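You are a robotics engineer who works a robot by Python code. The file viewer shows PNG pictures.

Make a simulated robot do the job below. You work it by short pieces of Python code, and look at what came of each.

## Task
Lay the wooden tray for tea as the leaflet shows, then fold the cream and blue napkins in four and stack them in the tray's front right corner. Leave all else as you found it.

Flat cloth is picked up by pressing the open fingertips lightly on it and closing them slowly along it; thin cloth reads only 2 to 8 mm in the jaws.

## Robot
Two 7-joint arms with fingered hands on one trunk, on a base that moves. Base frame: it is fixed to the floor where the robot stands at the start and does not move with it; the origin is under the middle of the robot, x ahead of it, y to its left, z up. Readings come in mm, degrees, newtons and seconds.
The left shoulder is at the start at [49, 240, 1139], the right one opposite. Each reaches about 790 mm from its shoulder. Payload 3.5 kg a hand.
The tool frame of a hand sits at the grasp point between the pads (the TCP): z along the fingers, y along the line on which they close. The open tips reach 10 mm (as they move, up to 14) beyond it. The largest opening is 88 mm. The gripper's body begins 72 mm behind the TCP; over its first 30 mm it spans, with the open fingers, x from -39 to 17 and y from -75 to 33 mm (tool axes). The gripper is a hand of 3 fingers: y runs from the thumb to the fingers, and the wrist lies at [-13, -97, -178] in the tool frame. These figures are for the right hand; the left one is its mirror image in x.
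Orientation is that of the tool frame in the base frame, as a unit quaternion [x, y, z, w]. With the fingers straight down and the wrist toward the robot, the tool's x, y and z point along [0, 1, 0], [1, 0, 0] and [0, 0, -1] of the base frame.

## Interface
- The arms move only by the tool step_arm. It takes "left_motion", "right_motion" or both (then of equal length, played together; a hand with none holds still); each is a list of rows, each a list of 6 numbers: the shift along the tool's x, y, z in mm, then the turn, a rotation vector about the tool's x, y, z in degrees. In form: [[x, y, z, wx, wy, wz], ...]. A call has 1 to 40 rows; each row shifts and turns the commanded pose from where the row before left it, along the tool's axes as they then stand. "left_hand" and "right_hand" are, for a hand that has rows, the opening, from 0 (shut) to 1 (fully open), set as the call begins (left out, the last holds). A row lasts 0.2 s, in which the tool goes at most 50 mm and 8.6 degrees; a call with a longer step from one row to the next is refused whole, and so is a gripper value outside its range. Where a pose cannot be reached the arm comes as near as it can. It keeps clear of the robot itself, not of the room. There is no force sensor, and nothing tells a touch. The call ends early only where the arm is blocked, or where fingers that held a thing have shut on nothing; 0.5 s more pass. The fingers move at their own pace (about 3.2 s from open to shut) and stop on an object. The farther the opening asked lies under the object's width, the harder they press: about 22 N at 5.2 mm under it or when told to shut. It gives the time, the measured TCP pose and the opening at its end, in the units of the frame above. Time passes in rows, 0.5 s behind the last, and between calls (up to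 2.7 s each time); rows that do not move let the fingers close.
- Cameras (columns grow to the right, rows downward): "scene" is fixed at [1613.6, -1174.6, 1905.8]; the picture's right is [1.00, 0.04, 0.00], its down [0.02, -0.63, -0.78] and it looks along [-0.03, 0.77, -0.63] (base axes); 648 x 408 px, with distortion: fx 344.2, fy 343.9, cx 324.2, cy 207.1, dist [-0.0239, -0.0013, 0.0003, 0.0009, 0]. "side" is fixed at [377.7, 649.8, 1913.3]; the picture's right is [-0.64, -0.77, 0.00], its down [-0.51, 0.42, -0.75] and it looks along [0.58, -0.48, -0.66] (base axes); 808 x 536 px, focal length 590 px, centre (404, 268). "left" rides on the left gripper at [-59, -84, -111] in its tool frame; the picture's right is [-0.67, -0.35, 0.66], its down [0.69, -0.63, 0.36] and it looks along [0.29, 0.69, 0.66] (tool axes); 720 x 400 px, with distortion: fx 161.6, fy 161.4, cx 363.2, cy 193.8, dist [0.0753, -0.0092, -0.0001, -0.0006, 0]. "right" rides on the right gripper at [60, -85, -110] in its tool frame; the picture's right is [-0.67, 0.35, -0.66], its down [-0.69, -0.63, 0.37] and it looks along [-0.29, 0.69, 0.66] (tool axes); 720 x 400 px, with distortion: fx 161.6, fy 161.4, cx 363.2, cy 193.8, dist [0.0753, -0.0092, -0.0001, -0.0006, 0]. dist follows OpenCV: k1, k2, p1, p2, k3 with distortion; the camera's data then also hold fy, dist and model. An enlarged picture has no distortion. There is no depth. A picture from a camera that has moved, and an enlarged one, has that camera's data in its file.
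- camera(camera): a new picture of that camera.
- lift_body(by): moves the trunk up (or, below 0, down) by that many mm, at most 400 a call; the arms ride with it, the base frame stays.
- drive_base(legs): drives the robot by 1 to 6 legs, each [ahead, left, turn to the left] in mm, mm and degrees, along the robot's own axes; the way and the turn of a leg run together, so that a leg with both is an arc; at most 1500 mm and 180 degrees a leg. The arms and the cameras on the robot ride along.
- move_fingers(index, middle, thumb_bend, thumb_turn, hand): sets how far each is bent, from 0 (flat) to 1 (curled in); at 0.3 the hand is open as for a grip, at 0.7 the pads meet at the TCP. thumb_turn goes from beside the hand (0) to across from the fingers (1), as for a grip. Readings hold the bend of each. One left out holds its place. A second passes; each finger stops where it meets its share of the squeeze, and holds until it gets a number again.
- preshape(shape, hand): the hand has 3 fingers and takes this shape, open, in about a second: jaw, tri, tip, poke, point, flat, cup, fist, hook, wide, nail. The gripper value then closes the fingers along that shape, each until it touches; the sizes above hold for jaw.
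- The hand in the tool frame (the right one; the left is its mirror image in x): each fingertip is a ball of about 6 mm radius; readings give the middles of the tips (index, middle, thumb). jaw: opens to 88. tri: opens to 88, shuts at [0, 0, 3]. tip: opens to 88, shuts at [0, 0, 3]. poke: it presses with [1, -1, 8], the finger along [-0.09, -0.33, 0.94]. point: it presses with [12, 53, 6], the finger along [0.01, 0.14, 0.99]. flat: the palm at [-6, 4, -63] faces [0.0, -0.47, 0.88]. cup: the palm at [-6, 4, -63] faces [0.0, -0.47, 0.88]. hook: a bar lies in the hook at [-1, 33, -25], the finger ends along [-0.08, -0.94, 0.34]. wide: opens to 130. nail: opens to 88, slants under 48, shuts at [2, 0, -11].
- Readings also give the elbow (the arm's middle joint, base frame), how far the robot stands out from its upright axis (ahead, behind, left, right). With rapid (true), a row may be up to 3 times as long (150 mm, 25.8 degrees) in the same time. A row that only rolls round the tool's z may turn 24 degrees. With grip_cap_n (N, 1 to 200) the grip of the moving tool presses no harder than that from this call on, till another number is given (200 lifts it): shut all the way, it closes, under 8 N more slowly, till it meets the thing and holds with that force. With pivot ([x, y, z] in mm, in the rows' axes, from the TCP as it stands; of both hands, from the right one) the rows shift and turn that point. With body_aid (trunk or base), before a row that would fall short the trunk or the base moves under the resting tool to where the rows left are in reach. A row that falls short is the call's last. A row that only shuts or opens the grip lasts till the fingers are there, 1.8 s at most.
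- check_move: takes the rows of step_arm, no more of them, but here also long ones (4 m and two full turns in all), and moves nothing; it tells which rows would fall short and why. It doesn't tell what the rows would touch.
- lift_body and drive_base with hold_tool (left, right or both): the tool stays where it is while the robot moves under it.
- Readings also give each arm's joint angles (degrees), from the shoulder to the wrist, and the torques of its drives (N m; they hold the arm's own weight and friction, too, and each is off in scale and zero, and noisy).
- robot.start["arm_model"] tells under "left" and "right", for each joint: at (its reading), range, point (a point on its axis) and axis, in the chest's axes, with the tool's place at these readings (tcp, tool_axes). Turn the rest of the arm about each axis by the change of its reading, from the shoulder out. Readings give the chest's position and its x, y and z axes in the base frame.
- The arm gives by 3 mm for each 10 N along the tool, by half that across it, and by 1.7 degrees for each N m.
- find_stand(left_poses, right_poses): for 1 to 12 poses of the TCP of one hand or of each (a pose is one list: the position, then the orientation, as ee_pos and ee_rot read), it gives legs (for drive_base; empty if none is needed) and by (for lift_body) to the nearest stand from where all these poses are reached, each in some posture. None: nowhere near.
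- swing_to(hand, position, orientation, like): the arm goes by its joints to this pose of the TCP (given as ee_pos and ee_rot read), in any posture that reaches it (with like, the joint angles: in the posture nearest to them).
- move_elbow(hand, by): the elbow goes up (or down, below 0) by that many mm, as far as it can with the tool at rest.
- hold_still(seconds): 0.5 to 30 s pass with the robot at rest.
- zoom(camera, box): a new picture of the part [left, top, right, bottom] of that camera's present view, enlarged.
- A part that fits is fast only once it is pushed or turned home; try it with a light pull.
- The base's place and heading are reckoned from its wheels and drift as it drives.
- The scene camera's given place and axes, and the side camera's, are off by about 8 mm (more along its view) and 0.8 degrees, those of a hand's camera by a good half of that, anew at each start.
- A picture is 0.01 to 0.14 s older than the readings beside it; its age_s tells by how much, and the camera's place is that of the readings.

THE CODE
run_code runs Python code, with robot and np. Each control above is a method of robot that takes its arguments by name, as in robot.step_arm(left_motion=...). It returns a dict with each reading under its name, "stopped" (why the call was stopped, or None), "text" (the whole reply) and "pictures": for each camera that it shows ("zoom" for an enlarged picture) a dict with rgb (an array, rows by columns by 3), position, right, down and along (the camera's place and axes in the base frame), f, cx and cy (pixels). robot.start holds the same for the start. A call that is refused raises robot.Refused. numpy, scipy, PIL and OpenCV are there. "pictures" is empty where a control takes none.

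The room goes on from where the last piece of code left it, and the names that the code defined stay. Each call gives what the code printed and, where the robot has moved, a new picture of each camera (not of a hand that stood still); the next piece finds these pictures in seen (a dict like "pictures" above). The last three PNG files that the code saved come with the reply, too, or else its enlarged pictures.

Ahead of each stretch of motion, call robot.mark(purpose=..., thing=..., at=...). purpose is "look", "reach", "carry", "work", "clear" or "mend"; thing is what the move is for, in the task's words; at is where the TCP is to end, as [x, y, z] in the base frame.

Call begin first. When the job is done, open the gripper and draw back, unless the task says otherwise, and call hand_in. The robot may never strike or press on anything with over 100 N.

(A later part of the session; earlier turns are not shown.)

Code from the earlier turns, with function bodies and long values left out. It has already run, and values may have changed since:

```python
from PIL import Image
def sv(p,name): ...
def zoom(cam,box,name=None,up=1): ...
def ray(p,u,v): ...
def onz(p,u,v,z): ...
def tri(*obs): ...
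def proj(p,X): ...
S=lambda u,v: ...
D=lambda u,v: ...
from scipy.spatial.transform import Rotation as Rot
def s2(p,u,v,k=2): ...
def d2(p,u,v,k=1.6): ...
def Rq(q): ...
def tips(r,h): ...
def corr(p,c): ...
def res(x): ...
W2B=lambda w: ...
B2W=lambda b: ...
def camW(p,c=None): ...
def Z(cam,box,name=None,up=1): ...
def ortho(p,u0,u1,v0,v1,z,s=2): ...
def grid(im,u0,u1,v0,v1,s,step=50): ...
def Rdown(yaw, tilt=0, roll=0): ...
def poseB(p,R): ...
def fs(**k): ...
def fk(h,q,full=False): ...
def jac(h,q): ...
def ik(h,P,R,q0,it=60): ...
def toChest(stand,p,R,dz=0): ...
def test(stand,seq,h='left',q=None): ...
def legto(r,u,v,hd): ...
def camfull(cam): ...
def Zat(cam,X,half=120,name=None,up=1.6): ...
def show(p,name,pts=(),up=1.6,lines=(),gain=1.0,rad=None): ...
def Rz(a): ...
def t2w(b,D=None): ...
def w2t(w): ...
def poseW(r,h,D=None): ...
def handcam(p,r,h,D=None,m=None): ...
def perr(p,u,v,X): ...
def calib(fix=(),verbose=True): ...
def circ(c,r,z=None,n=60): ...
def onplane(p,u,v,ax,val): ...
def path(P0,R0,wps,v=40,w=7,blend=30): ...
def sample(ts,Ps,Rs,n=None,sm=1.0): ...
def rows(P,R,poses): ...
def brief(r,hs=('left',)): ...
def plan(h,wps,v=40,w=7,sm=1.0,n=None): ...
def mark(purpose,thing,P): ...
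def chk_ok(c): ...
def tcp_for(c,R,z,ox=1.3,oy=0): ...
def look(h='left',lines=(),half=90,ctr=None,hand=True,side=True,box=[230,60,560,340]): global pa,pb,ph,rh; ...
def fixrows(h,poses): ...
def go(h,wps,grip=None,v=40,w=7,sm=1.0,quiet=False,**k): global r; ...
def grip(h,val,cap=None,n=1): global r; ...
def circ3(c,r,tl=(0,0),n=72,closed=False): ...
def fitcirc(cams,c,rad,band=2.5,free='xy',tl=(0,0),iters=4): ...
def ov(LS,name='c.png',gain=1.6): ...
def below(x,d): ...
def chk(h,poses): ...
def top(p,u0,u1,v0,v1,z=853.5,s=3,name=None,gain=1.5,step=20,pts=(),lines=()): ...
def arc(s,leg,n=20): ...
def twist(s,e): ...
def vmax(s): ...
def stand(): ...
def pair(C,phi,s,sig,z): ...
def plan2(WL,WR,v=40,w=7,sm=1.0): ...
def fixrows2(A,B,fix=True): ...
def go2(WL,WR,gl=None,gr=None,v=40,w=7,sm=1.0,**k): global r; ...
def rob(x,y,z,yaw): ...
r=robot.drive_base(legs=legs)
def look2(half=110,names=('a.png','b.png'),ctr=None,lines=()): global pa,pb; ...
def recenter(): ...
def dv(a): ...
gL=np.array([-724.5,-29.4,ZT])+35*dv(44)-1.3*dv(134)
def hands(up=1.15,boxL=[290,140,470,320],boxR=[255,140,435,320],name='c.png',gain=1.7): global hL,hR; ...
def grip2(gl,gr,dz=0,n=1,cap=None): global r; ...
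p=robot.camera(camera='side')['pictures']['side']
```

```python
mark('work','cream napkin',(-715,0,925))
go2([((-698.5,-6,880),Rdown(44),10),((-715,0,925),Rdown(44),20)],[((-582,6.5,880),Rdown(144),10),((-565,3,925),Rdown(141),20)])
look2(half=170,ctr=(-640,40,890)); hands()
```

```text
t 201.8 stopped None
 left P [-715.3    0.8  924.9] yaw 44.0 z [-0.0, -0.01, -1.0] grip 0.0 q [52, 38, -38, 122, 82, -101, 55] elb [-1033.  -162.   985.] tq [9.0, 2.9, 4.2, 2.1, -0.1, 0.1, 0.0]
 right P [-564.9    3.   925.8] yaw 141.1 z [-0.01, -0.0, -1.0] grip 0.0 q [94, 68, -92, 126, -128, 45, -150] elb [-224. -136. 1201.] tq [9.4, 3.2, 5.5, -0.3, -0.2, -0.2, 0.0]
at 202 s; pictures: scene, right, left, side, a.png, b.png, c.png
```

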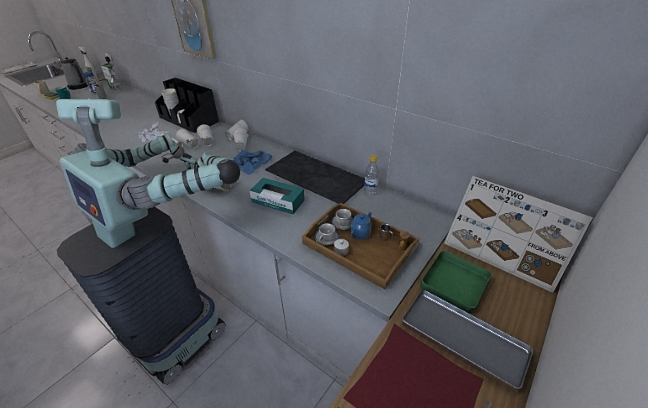

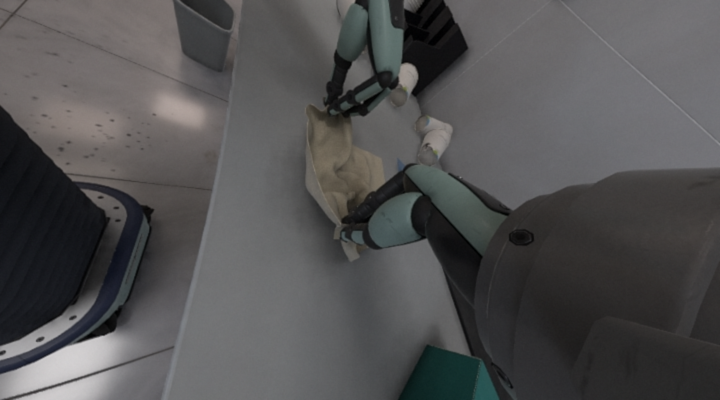

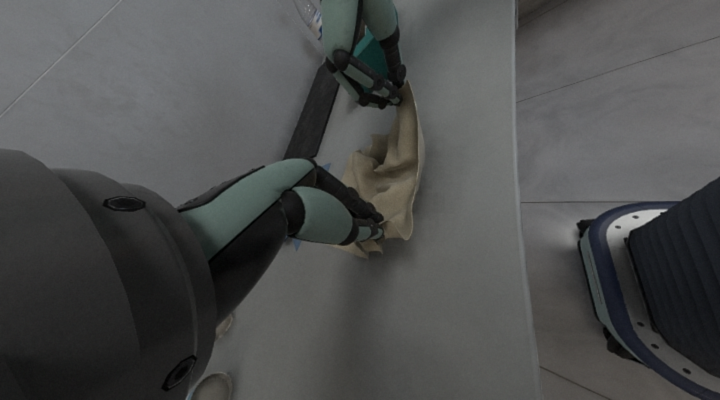

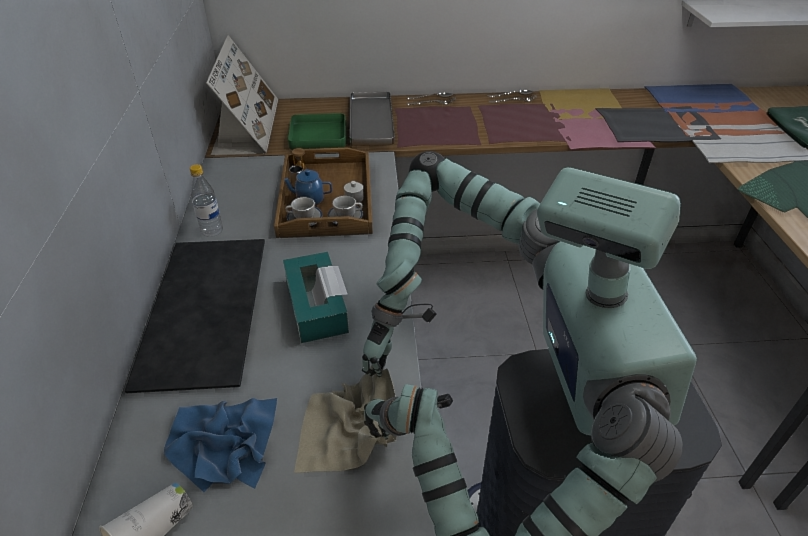

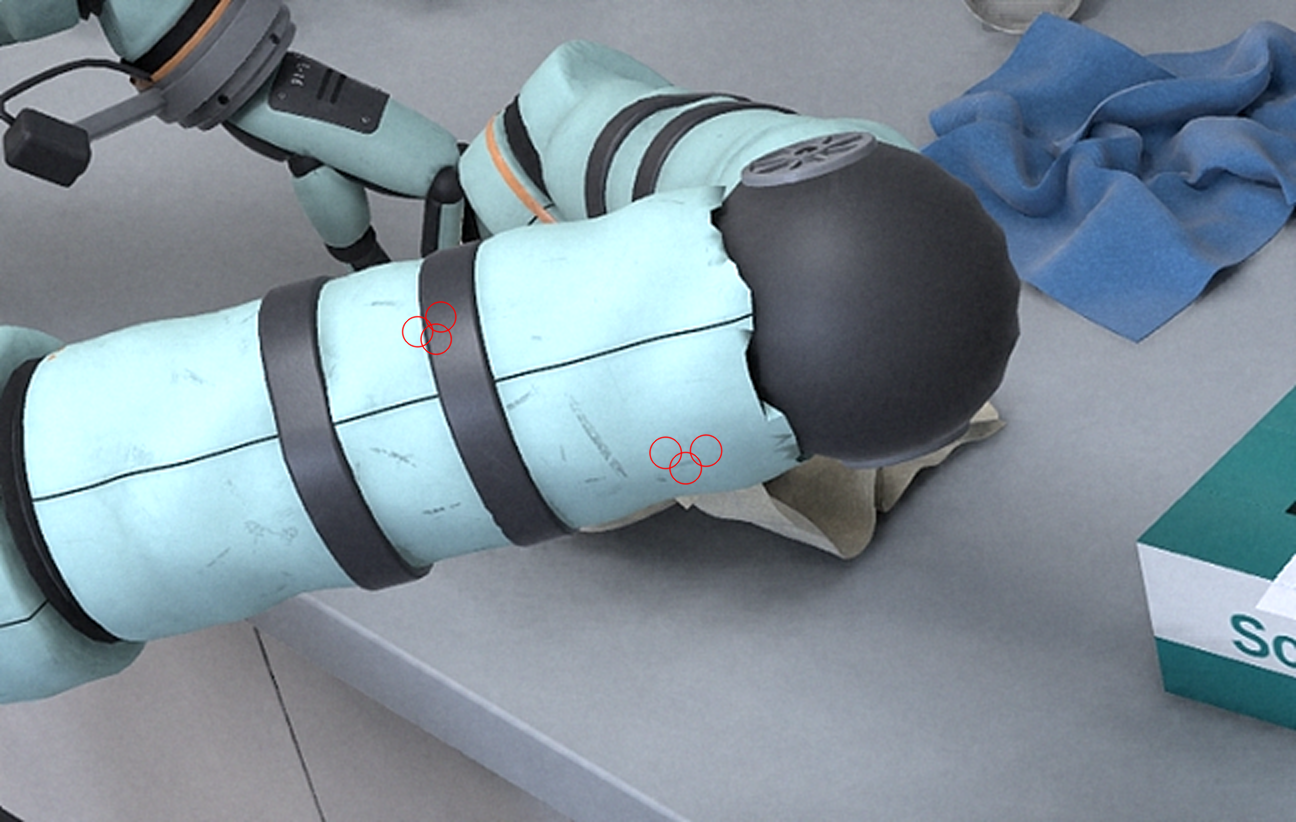

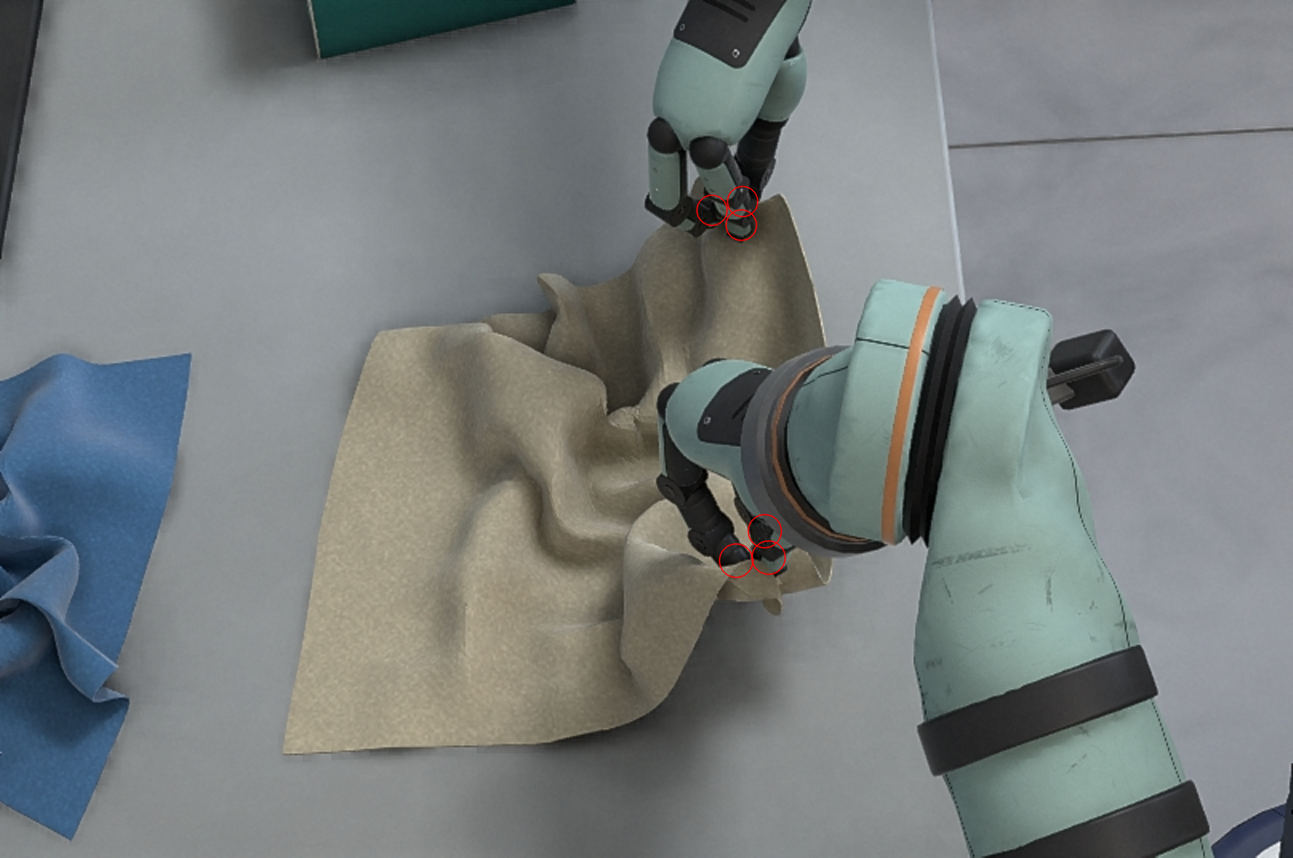

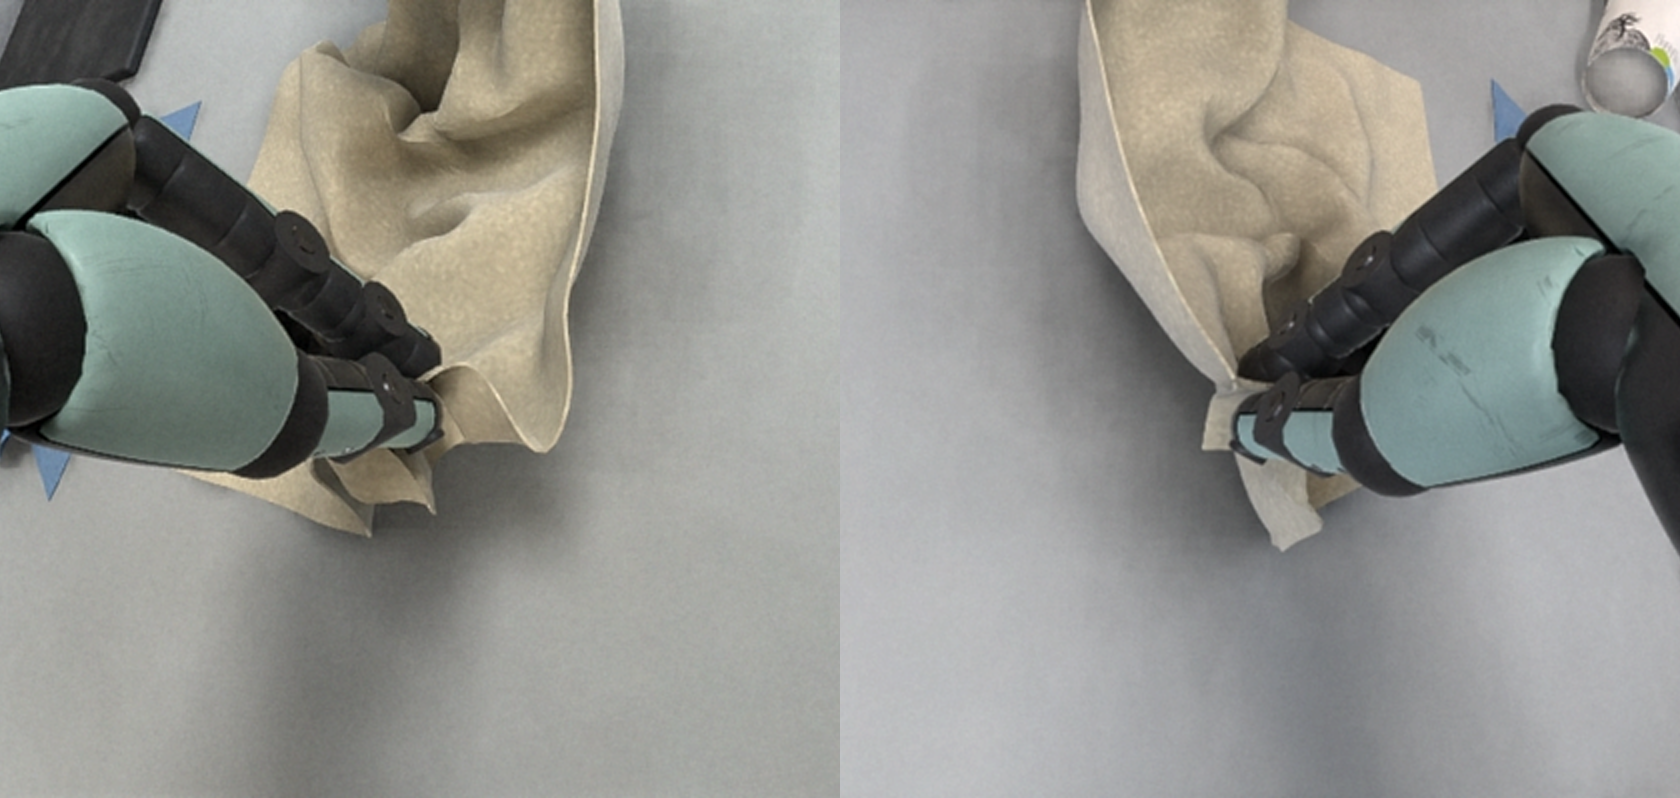

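```python
am=robot.start['arm_model']
print([j['range'] for j in am['right']['joints']] if 'joints' in am['right'] else am['right'].keys())
print(r['text'][:1800])
rw=plan2([((-735,20,1150),Rdown(48))],[((-545,20,1150),Rdown(132))])
c=robot.check_move(left_motion=rows(*poseW(r,'left'),rw[0]),right_motion=rows(*poseW(r,'right'),rw[1])); print(c['text'])
```

```text
dict_keys(['at', 'range', 'point', 'axis', 'slides', 'tcp', 'tool_axes'])
t: 201.8
left_ee_pos: [886.9, 273.0, 923.7]
left_ee_rot: [0.649, 0.76, -0.003, -0.002]
left_grip_width: 0.0
left_shape: wide
left_bend: [0.7, 0.71, 0.7, 1.0]
left_fingertips: [[-7.3, 2.3, 3.9], [8.5, 1.5, 3.8], [-0.4, -6.1, 4.3]]
left_joint angles: [51.9, 38.3, -37.6, 121.9, 81.7, -101.0, 55.0]
left_joint torques: [9.04, 2.91, 4.19, 2.09, -0.1, 0.06, 0.01]
left_elbow: [533.0, 322.0, 984.0]
right_ee_pos: [1011.4, 188.7, 924.6]
right_ee_rot: [-0.14, 0.99, 0.001, -0.003]
right_grip_width: 0.0
right_shape: jaw
right_bend: [0.7, 0.71, 0.7, 1.0]
right_fingertips: [[5.6, 2.2, 2.8], [-9.1, 2.0, 4.2], [-1.6, -8.3, 3.9]]
right_joint angles: [94.0, 68.4, -92.2, 125.7, -128.5, 45.4, -149.8]
right_joint torques: [9.36, 3.18, 5.5, -0.33, -0.24, -0.2, 0.02]
right_elbow: [1211.0, -121.0, 1200.0]
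left joints allow a turn about the tool's z of: [120.0, -70.0]
right joints allow a turn about the tool's z of: [360.0, -10.0]
trunk travel left (down, up): [-220.0, 235.0]
robot x, y, heading: [686.3, -126.4, 56.8]
stands out: [480.0, 230.0, 440.0, 510.0]
chest position: [693.2, -111.0, 1142.5]
chest axes: [[0.5475, 0.8233, -0.1494], [-0.8327, 0.5538, 0.0002], [0.0829, 0.1243, 0.9888]]
every row is in reach
left fingertips at the last pose, as now bent (base frame): [[885.0, 292.0, 1145.0], [880.0, 308.0, 1145.0], [876.0, 297.0, 1145.0]]
right fingertips at the last pose, as now bent (base frame): [[1032.0, 193.0, 1146.0], [1046.0, 194.0, 1145.0], [1039.0, 183.0, 1145.0]]
at 202 s; pictures: scene, side
```

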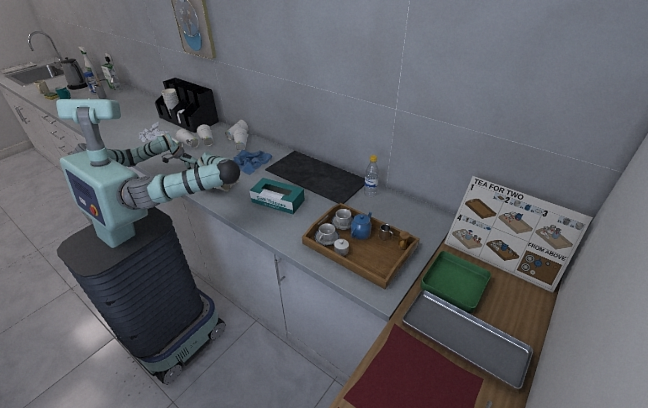

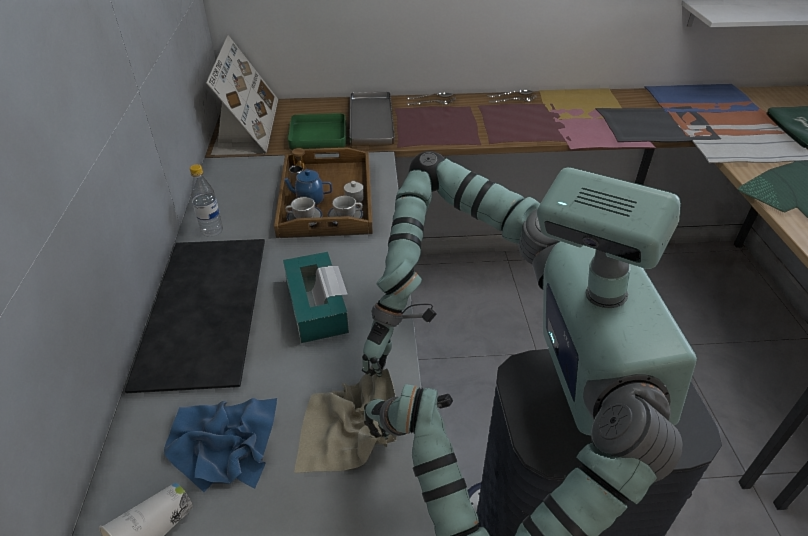

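```python
mark('work','cream napkin',(-745,20,1135))
go2([((-745,20,1135),Rdown(46),30)],[((-555,20,1135),Rdown(134),30)])
look2(half=230,ctr=(-650,30,1010)); hands(boxL=[230,30,520,320],boxR=[205,30,495,320])
```

```text
t 204.2 stopped None
 left P [-744.9   20.4 1134.4] yaw 45.8 z [-0.0, -0.0, -1.0] grip 0.0 q [82, 50, -31, 113, 118, -114, 66] elb [-1045.  -113.  1148.] tq [10.2, 3.3, 4.4, 0.1, -0.2, -0.1, 0.0]
 right P [-555.3   20.4 1135.6] yaw 133.9 z [0.0, 0.0, -1.0] grip 0.0 q [119, 75, -83, 117, -96, 67, -170] elb [-226. -178. 1298.] tq [9.2, 1.1, 5.0, -3.2, -0.4, -0.2, 0.0]
at 205 s; pictures: scene, right, left, side, a.png, b.png, c.png
```

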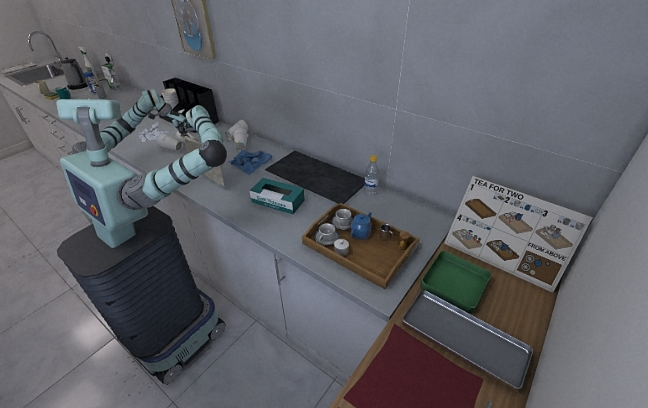

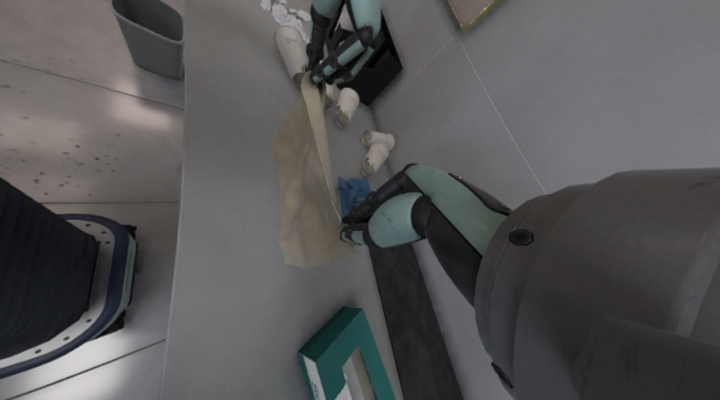

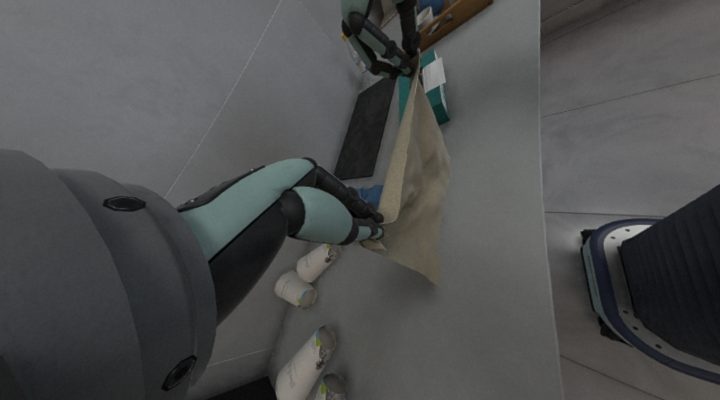

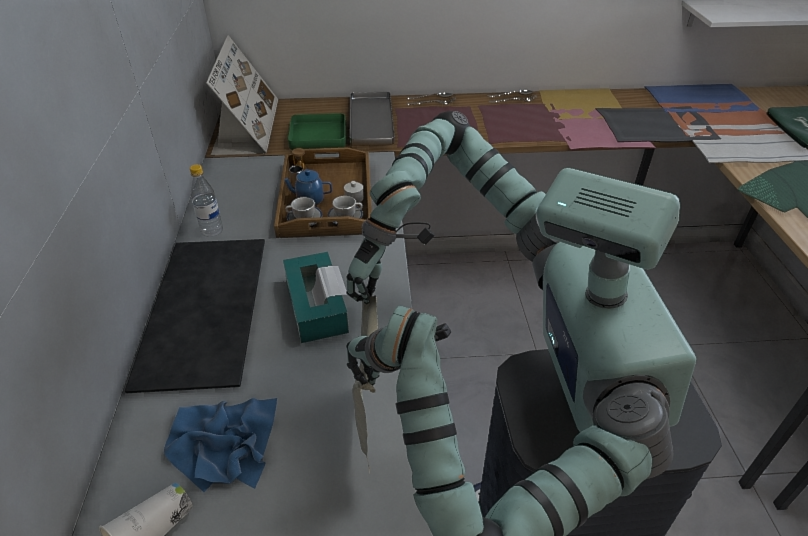

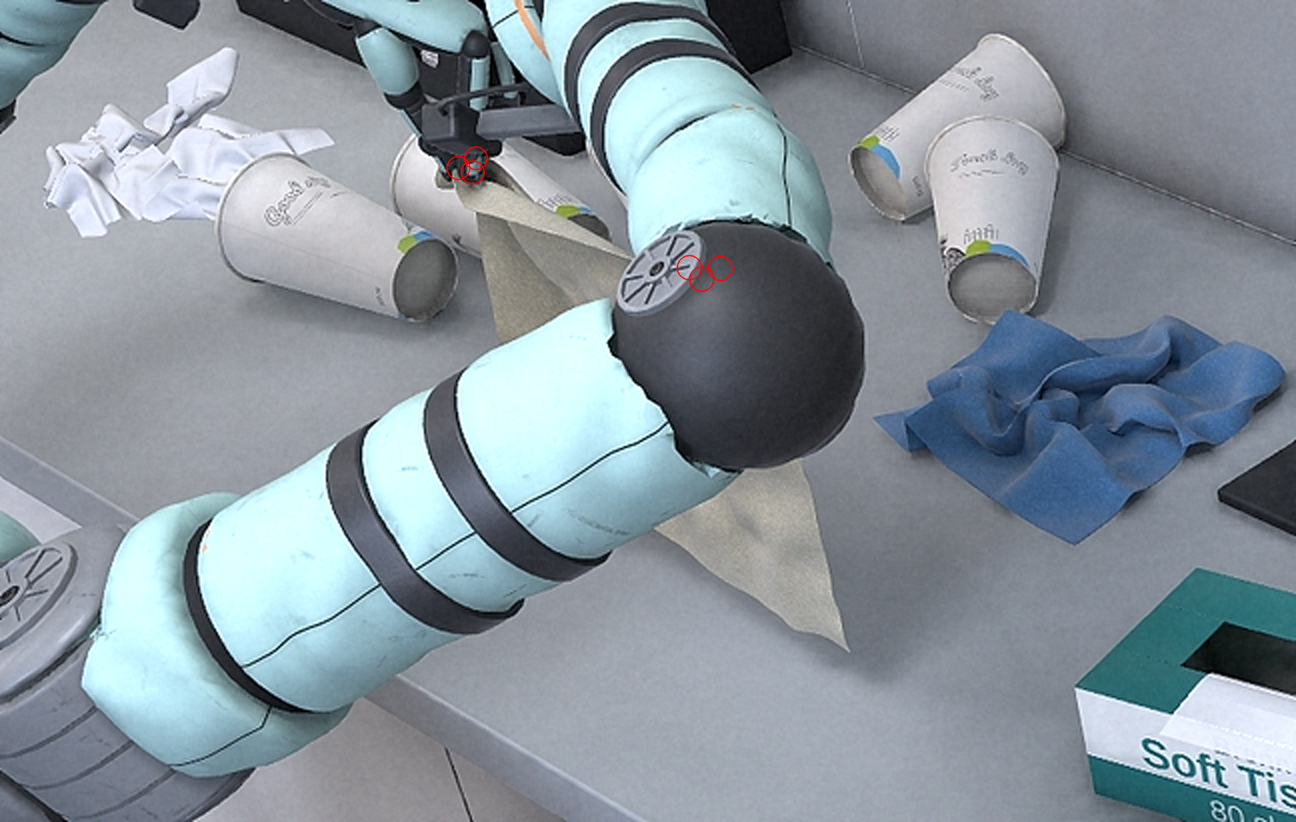

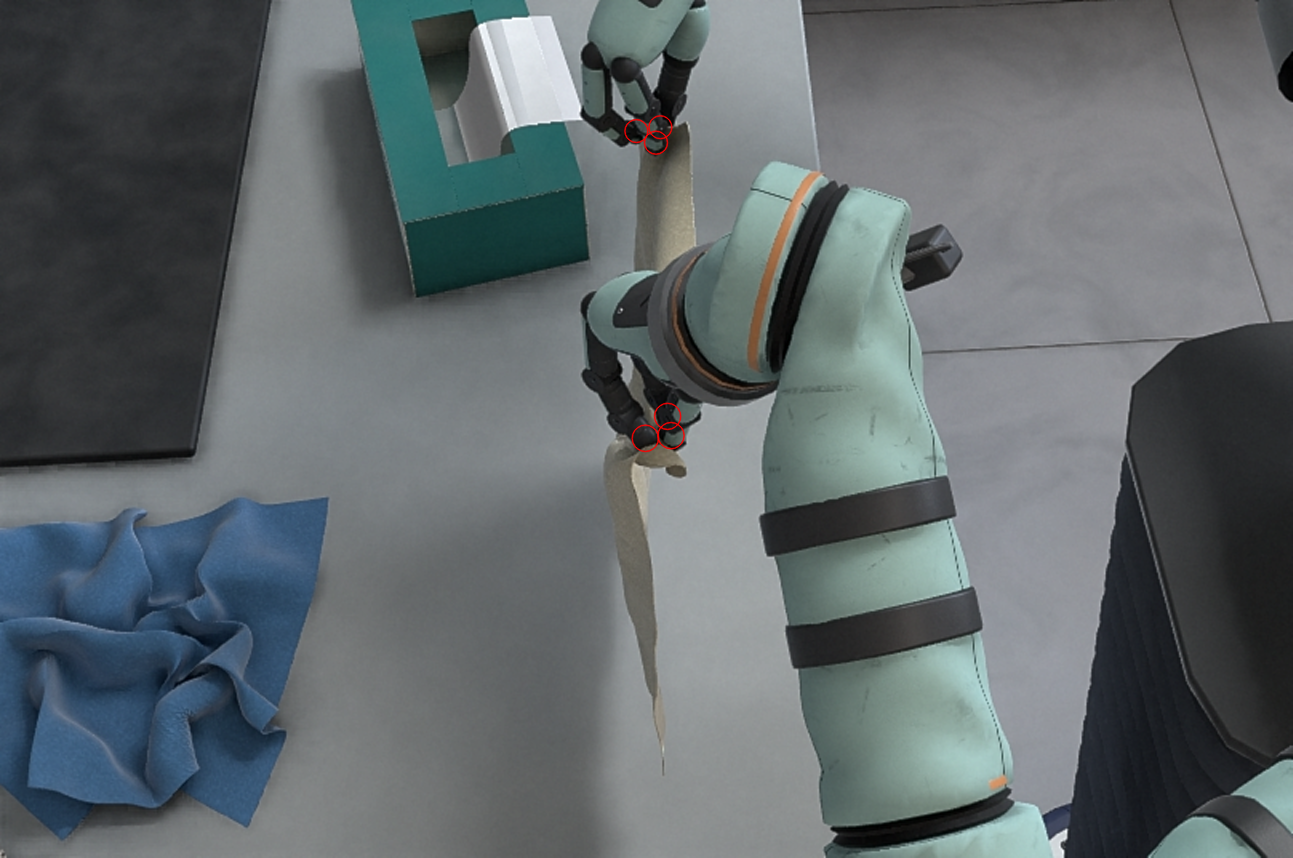

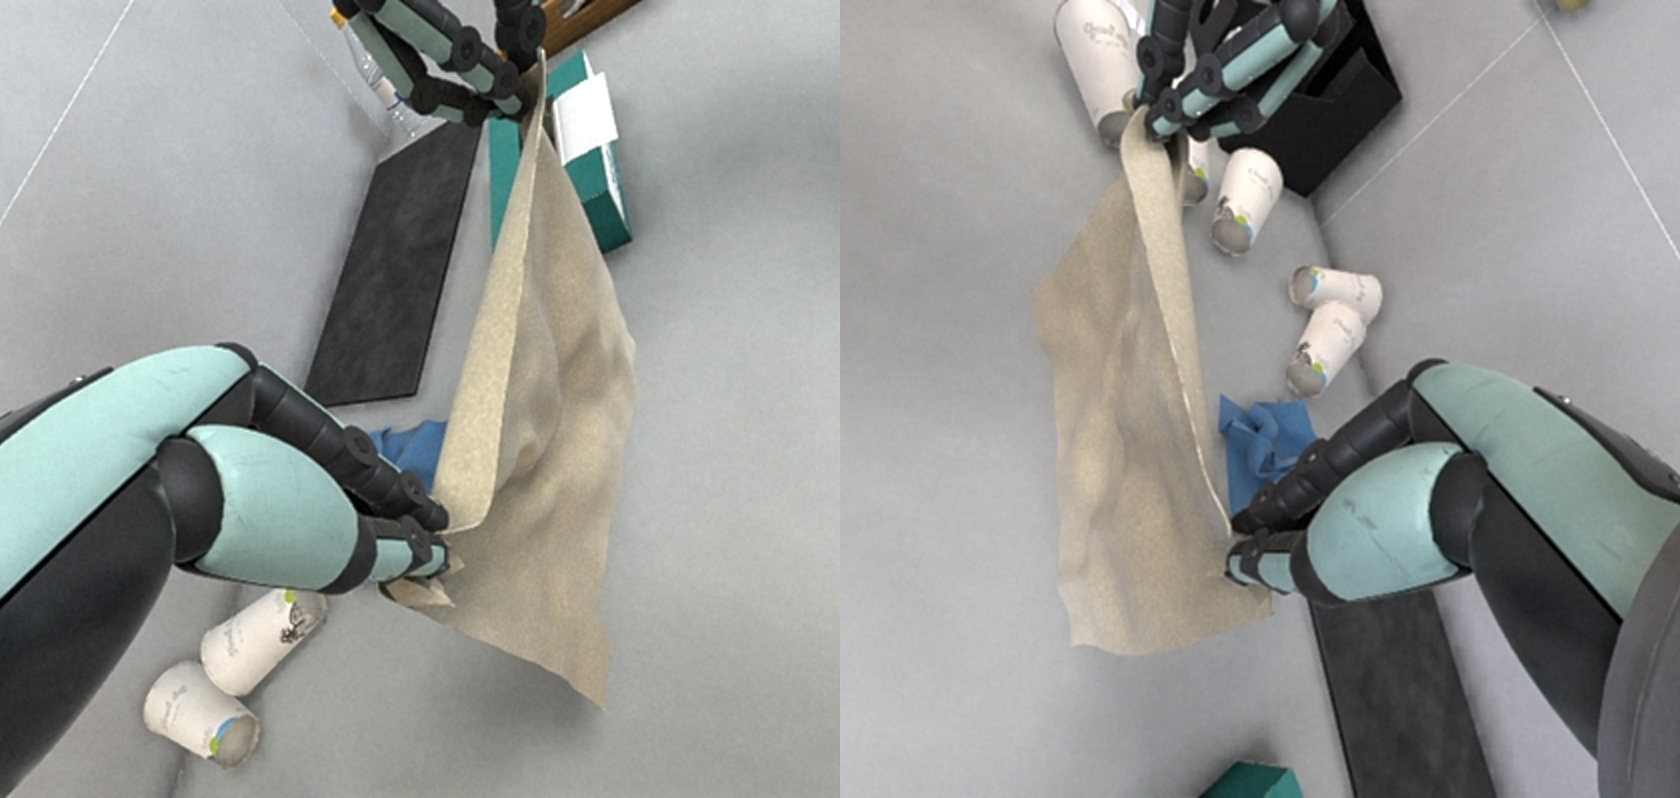

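```python
def cL(x,y): return (hL,(x+300)/2,y/2)
def cR(x,y): return (hR,(x-540)/2,y/2)
print('BL',tri(cL(605,711),cR(1033,287),(pb,663/1.6,773/1.6)))
print('BR',tri(cL(637,350),cR(1072,643),(pa,849/2,652/2)))
print('BR2',tri(cR(1072,643),(pa,849/2,652/2)))
print('TL tip',tri(cL(454,605),(pb,686/1.6,470/1.6)))
print('TR tip',tri(cL(543,48),(pb,688/1.6,123/1.6)))
```

```text
BL (array([-799.4,   27.6,  927.3]), [1.5, 1.1, 0.9])
BR (array([-537.6,   41.2,  894.7]), [0.7, 1.0, 0.5])
BR2 (array([-538.3,   41.9,  893.7]), [0.4, 0.4])
TL tip (array([-761.4,    9.8, 1121.1]), [0.5, 0.5])
TR tip (array([-562.6,    0.9, 1147.2]), [0.1, 0.1])
at 205 s; pictures: none, as the robot has not moved
```

```python
uL,uR=-748,-560.5
def hp(v,z,t,d=24,yl=46,yr=134,sp=22):
    t=np.array(t,float); t/=np.linalg.norm(t)
    return ((uL,v-t[0]*d/2,z-t[1]*d/2),Rdown(yl),sp),((uR,v+t[0]*d/2,z+t[1]*d/2),Rdown(yr),sp)
W=[hp(8,1088,(0,1)),hp(50,1058,(0.1,1)),hp(178,942,(0.1,1))]
mark('work','cream napkin',W[-1][0][0])
go2([w[0] for w in W],[w[1] for w in W])
look2(half=200,ctr=(-650,110,890)); hands(boxL=[250,50,540,340],boxR=[185,50,475,340])
```

```text
CHECK right hand would fall short: row 11, 12, 13, 14 (row 11: joint 7 at its end (1 is at the shoulder); short by 6.0 mm and 0.0 degrees; another posture of the arm reaches the last pose; with body_aid the robot looks for a place from which the rows are in reach)
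left fingertips at the last pose, as now bent (base frame): [[965.0, 431.0, 926.0], [960.0, 446.0, 926.0], [955.0, 436.0, 926.0]]
right fingertips at the last pose, as now bent (base frame): [[1111.0, 331.0, 949.0], [1125.0, 333.0, 948.0], [1118.0, 322.0, 948.0]]
Traceback (most recent call last):
  File "code77", line 7, in <module>
    go2([w[0] for w in W],[w[1] for w in W])
    ~~~^^^^^^^^^^^^^^^^^^^^^^^^^^^^^^^^^^^^^
  File "code64", line 23, in go2
    rw=fixrows2(*plan2(WL,WR,v,w,sm)); n=len(rw['left'])
  File "code64", line 10, in fixrows2
    if not chk_ok(c): print('CHECK',c['text']); raise RuntimeError('check')
                                                ^^^^^^^^^^^^^^^^^^^^^^^^^^^
RuntimeError: check
at 205 s; pictures: scene, side
```

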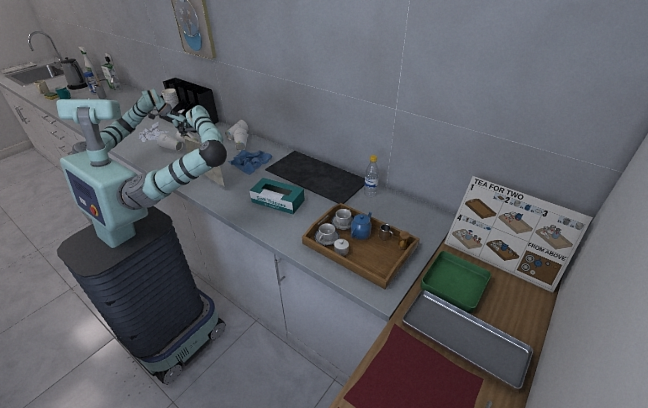

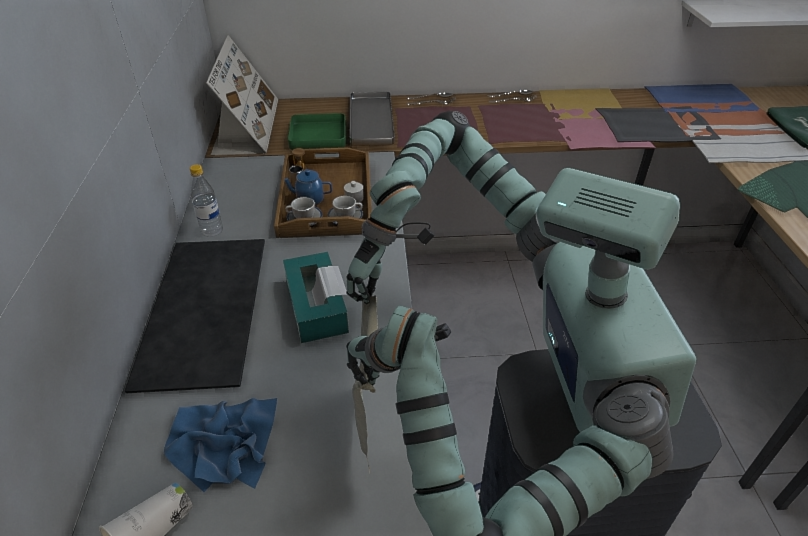

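```python
import builtins
def selfm(h,q,P,R,c,A,n=14,step=8):
    out=[]
    for sg in (1,-1):
        qq=np.array(q,float); prev=None
        for k in range(n):
            p,r_,J,pts=jac(h,qq); nv=np.linalg.svd(J)[2][-1]
            if prev is None: nv=nv*np.sign(nv[2])*sg
            elif nv@prev<0: nv=-nv
            prev=nv; qq,e,pts=ik(h,P,R,qq+nv*step)
            out.append((sg*(k+1),qq.copy(),e,c+A@pts[3][0]))
    return sorted(out,key=lambda x:x[0])
S=stand()
P,R,c,A=toChest(S,*poseW(r,'right'))
for k,q,e,el in selfm('right',r['right_joint angles'],P,R,c,A,n=16,step=12):
    if e<1: print(k,q.round(),el.round())
```

```text
-3 [ 139.   75. -108.  117.  -84.   54. -170.] [-240. -198. 1342.]
-2 [ 132.   76. -100.  118.  -89.   59. -170.] [-234. -189. 1326.]
-1 [ 126.   76.  -92.  118.  -93.   63. -170.] [-229. -181. 1311.]
at 205 s; pictures: none, as the robot has not moved
```

```python
def iku(h,P,R,q0,it=80):
    q=np.array(q0,float)
    for k in range(it):
        p,r_,J,pts=jac(h,q); e=np.r_[P-p,Rot.from_matrix(R@r_.T).as_rotvec()*200]
        if np.linalg.norm(e)<.3: break
        n=np.linalg.norm(e)
        if n>40: e*=40/n
        q=q+np.degrees(J.T@np.linalg.solve(J@J.T+100*np.eye(6),e))
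    return q,np.linalg.norm(e),pts
def selfm(h,q,P,R,c,A,n=14,step=8):
    out=[]; q,e,pts=iku(h,P,R,q); out.append((0,q,e,c+A@pts[3][0]))
    for sg in (1,-1):
        qq=np.array(q,float); prev=None
        for k in range(n):
            p,r_,J,pts=jac(h,qq); nv=np.linalg.svd(J)[2][-1]
            if prev is None: nv=nv*np.sign(nv[2])*sg
            elif nv@prev<0: nv=-nv
            prev=nv; qq,e,pts=iku(h,P,R,qq+nv*step)
            out.append((sg*(k+1),qq.copy(),e,c+A@pts[3][0]))
    return sorted(out,key=lambda x:x[0])
for pos,yaw in [((-555,20,1135),134),((-560,178,954),134),((-560,75,862),134),((-560,178,954),115),((-565,225,862),135)]:
    print(pos,yaw)
    P,R,c,A=toChest(S,pos,Rdown(yaw))
    for k,q,e,el in selfm('right',r['right_joint angles'],P,R,c,A,n=6,step=24):
        if k>-3: print(' ',k,q.round(),el.round(),round(e))
```

```text
(-555, 20, 1135) 134
  -2 [ 144.   74. -115.  117.  -79.   50. -171.] [-247. -206. 1356.] 0
  -1 [ 132.   76. -100.  118.  -88.   58. -170.] [-233. -190. 1325.] 0
  0 [ 119.   76.  -83.  118.  -96.   67. -170.] [-224. -173. 1294.] 0
  1 [ 107.   74.  -67.  117. -104.   77. -172.] [-220. -156. 1261.] 0
  2 [  95.   70.  -52.  117. -112.   88. -175.] [-223. -138. 1224.] 0
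  3 [  86.   64.  -39.  117. -122.  100. -180.] [-233. -121. 1186.] 0
  4 [  80.   57.  -29.  116. -134.  113. -187.] [-251. -104. 1149.] 0
  5 [  76.   49.  -21.  116. -146.  126. -196.] [-275.  -92. 1117.] 0
  6 [  74.   42.  -15.  116. -160.  139. -207.] [-300.  -84. 1092.] 0
(-560, 178, 954) 134
  -2 [ 114.   51. -117.   84.  -69.   29. -187.] [-322.  -87. 1254.] 0
  -1 [ 106.   53. -104.   84.  -84.   37. -183.] [-303.  -86. 1226.] 0
  0 [  97.   54.  -89.   84.  -97.   47. -184.] [-289.  -86. 1191.] 0
  1 [  87.   53.  -74.   84. -109.   57. -186.] [-281.  -86. 1153.] 0
  2 [  79.   50.  -60.   84. -120.   68. -191.] [-283.  -88. 1114.] 0
  3 [  71.   45.  -46.   83. -132.   78. -198.] [-293.  -91. 1075.] 0
  4 [  66.   38.  -33.   83. -144.   89. -206.] [-312.  -94. 1039.] 0
  5 [  62.   30.  -22.   83. -158.   99. -215.] [-339.  -99. 1008.] 0
  6 [  59.   22.  -11.   82. -171.  108. -225.] [-372. -104.  985.] 0
(-560, 75, 862) 134
  -2 [ 108.   55. -121.  108. -137.   23. -119.] [-295.  -91. 1229.] 0
  -1 [  99.   58. -110.  108. -132.   30. -134.] [-271.  -96. 1199.] 0
  0 [  89.   60.  -95.  109. -131.   40. -146.] [-252. -105. 1161.] 0
  1 [  77.   60.  -80.  109. -134.   49. -157.] [-239. -115. 1119.] 0
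  2 [  66.   57.  -66.  108. -138.   59. -167.] [-236. -127. 1075.] 0
  3 [  56.   52.  -52.  108. -144.   70. -177.] [-242. -141. 1029.] 0
  4 [  48.   44.  -39.  108. -151.   81. -188.] [-259. -156.  984.] 0
  5 [  42.   36.  -29.  107. -160.   91. -200.] [-286. -171.  943.] 0
  6 [  38.   26.  -19.  107. -171.  101. -213.] [-323. -186.  911.] 0
(-560, 178, 954) 115
  -2 [ 119.   48. -123.   89.  -98.   29. -139.] [-341.  -89. 1276.] 0
  -1 [ 110.   52. -109.   89. -108.   41. -143.] [-314.  -86. 1243.] 0
  0 [ 100.   54.  -94.   90. -118.   51. -149.] [-296.  -84. 1205.] 0
  1 [  90.   53.  -78.   89. -127.   62. -156.] [-286.  -84. 1165.] 0
  2 [  81.   50.  -64.   89. -136.   72. -163.] [-285.  -86. 1123.] 0
  3 [  73.   45.  -50.   89. -146.   82. -172.] [-293.  -89. 1081.] 0
  4 [  66.   39.  -37.   89. -158.   92. -182.] [-311.  -94. 1042.] 0
  5 [  61.   31.  -26.   88. -170.  102. -193.] [-337. -100. 1007.] 0
  6 [  58.   22.  -15.   88. -183.  110. -205.] [-371. -107.  980.] 0
(-565, 225, 862) 135
  -2 [  99.   39. -113.   61.  -56.   28. -208.] [-361.  -58. 1169.] 0
  -1 [  93.   40. -101.   61.  -73.   34. -202.] [-347.  -61. 1148.] 0
  0 [  87.   41.  -87.   61.  -90.   42. -200.] [-337.  -65. 1121.] 0
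  1 [  80.   40.  -72.   61. -104.   51. -202.] [-332.  -71. 1092.] 0
  2 [  73.   36.  -57.   61. -118.   60. -206.] [-336.  -78. 1061.] 0
  3 [  68.   32.  -43.   60. -132.   69. -212.] [-347.  -85. 1031.] 0
  4 [  64.   26.  -29.   60. -146.   77. -219.] [-366.  -93. 1006.] 0
  5 [  61.   18.  -15.   60. -160.   85. -227.] [-392. -100.  986.] 0
  6 [  60.   11.   -1.   60. -174.   91. -236.] [-422. -107.  974.] 0
at 205 s; pictures: none, as the robot has not moved
```

```python
W=[hp(8,1088,(0,1),yr=131),hp(50,1058,(0.1,1),yr=127),hp(178,942,(0.1,1),yr=118)]
mark('work','cream napkin',W[-1][0][0])
go2([w[0] for w in W],[w[1] for w in W])
look2(half=200,ctr=(-650,110,890)); hands(boxL=[250,50,540,340],boxR=[185,50,475,340])
```

```text
t 208.5 stopped None
 left P [-747.6  176.7  929.9] yaw 46.3 z [0.0, 0.01, -1.0] grip 0.0 q [64, 29, -30, 79, 82, -89, 22] elb [-977. -115. 1018.] tq [12.1, 3.5, 3.9, 2.6, -0.0, 0.1, 0.0]
 right P [-560.2  179.5  953.7] yaw 117.9 z [-0.0, -0.01, -1.0] grip 0.0 q [99, 53, -92, 87, -115, 51, -155] elb [-295.  -90. 1203.] tq [13.3, 3.3, 5.5, -1.9, -0.3, -0.1, 0.0]
at 208 s; pictures: scene, right, left, side, a.png, b.png, c.png
```

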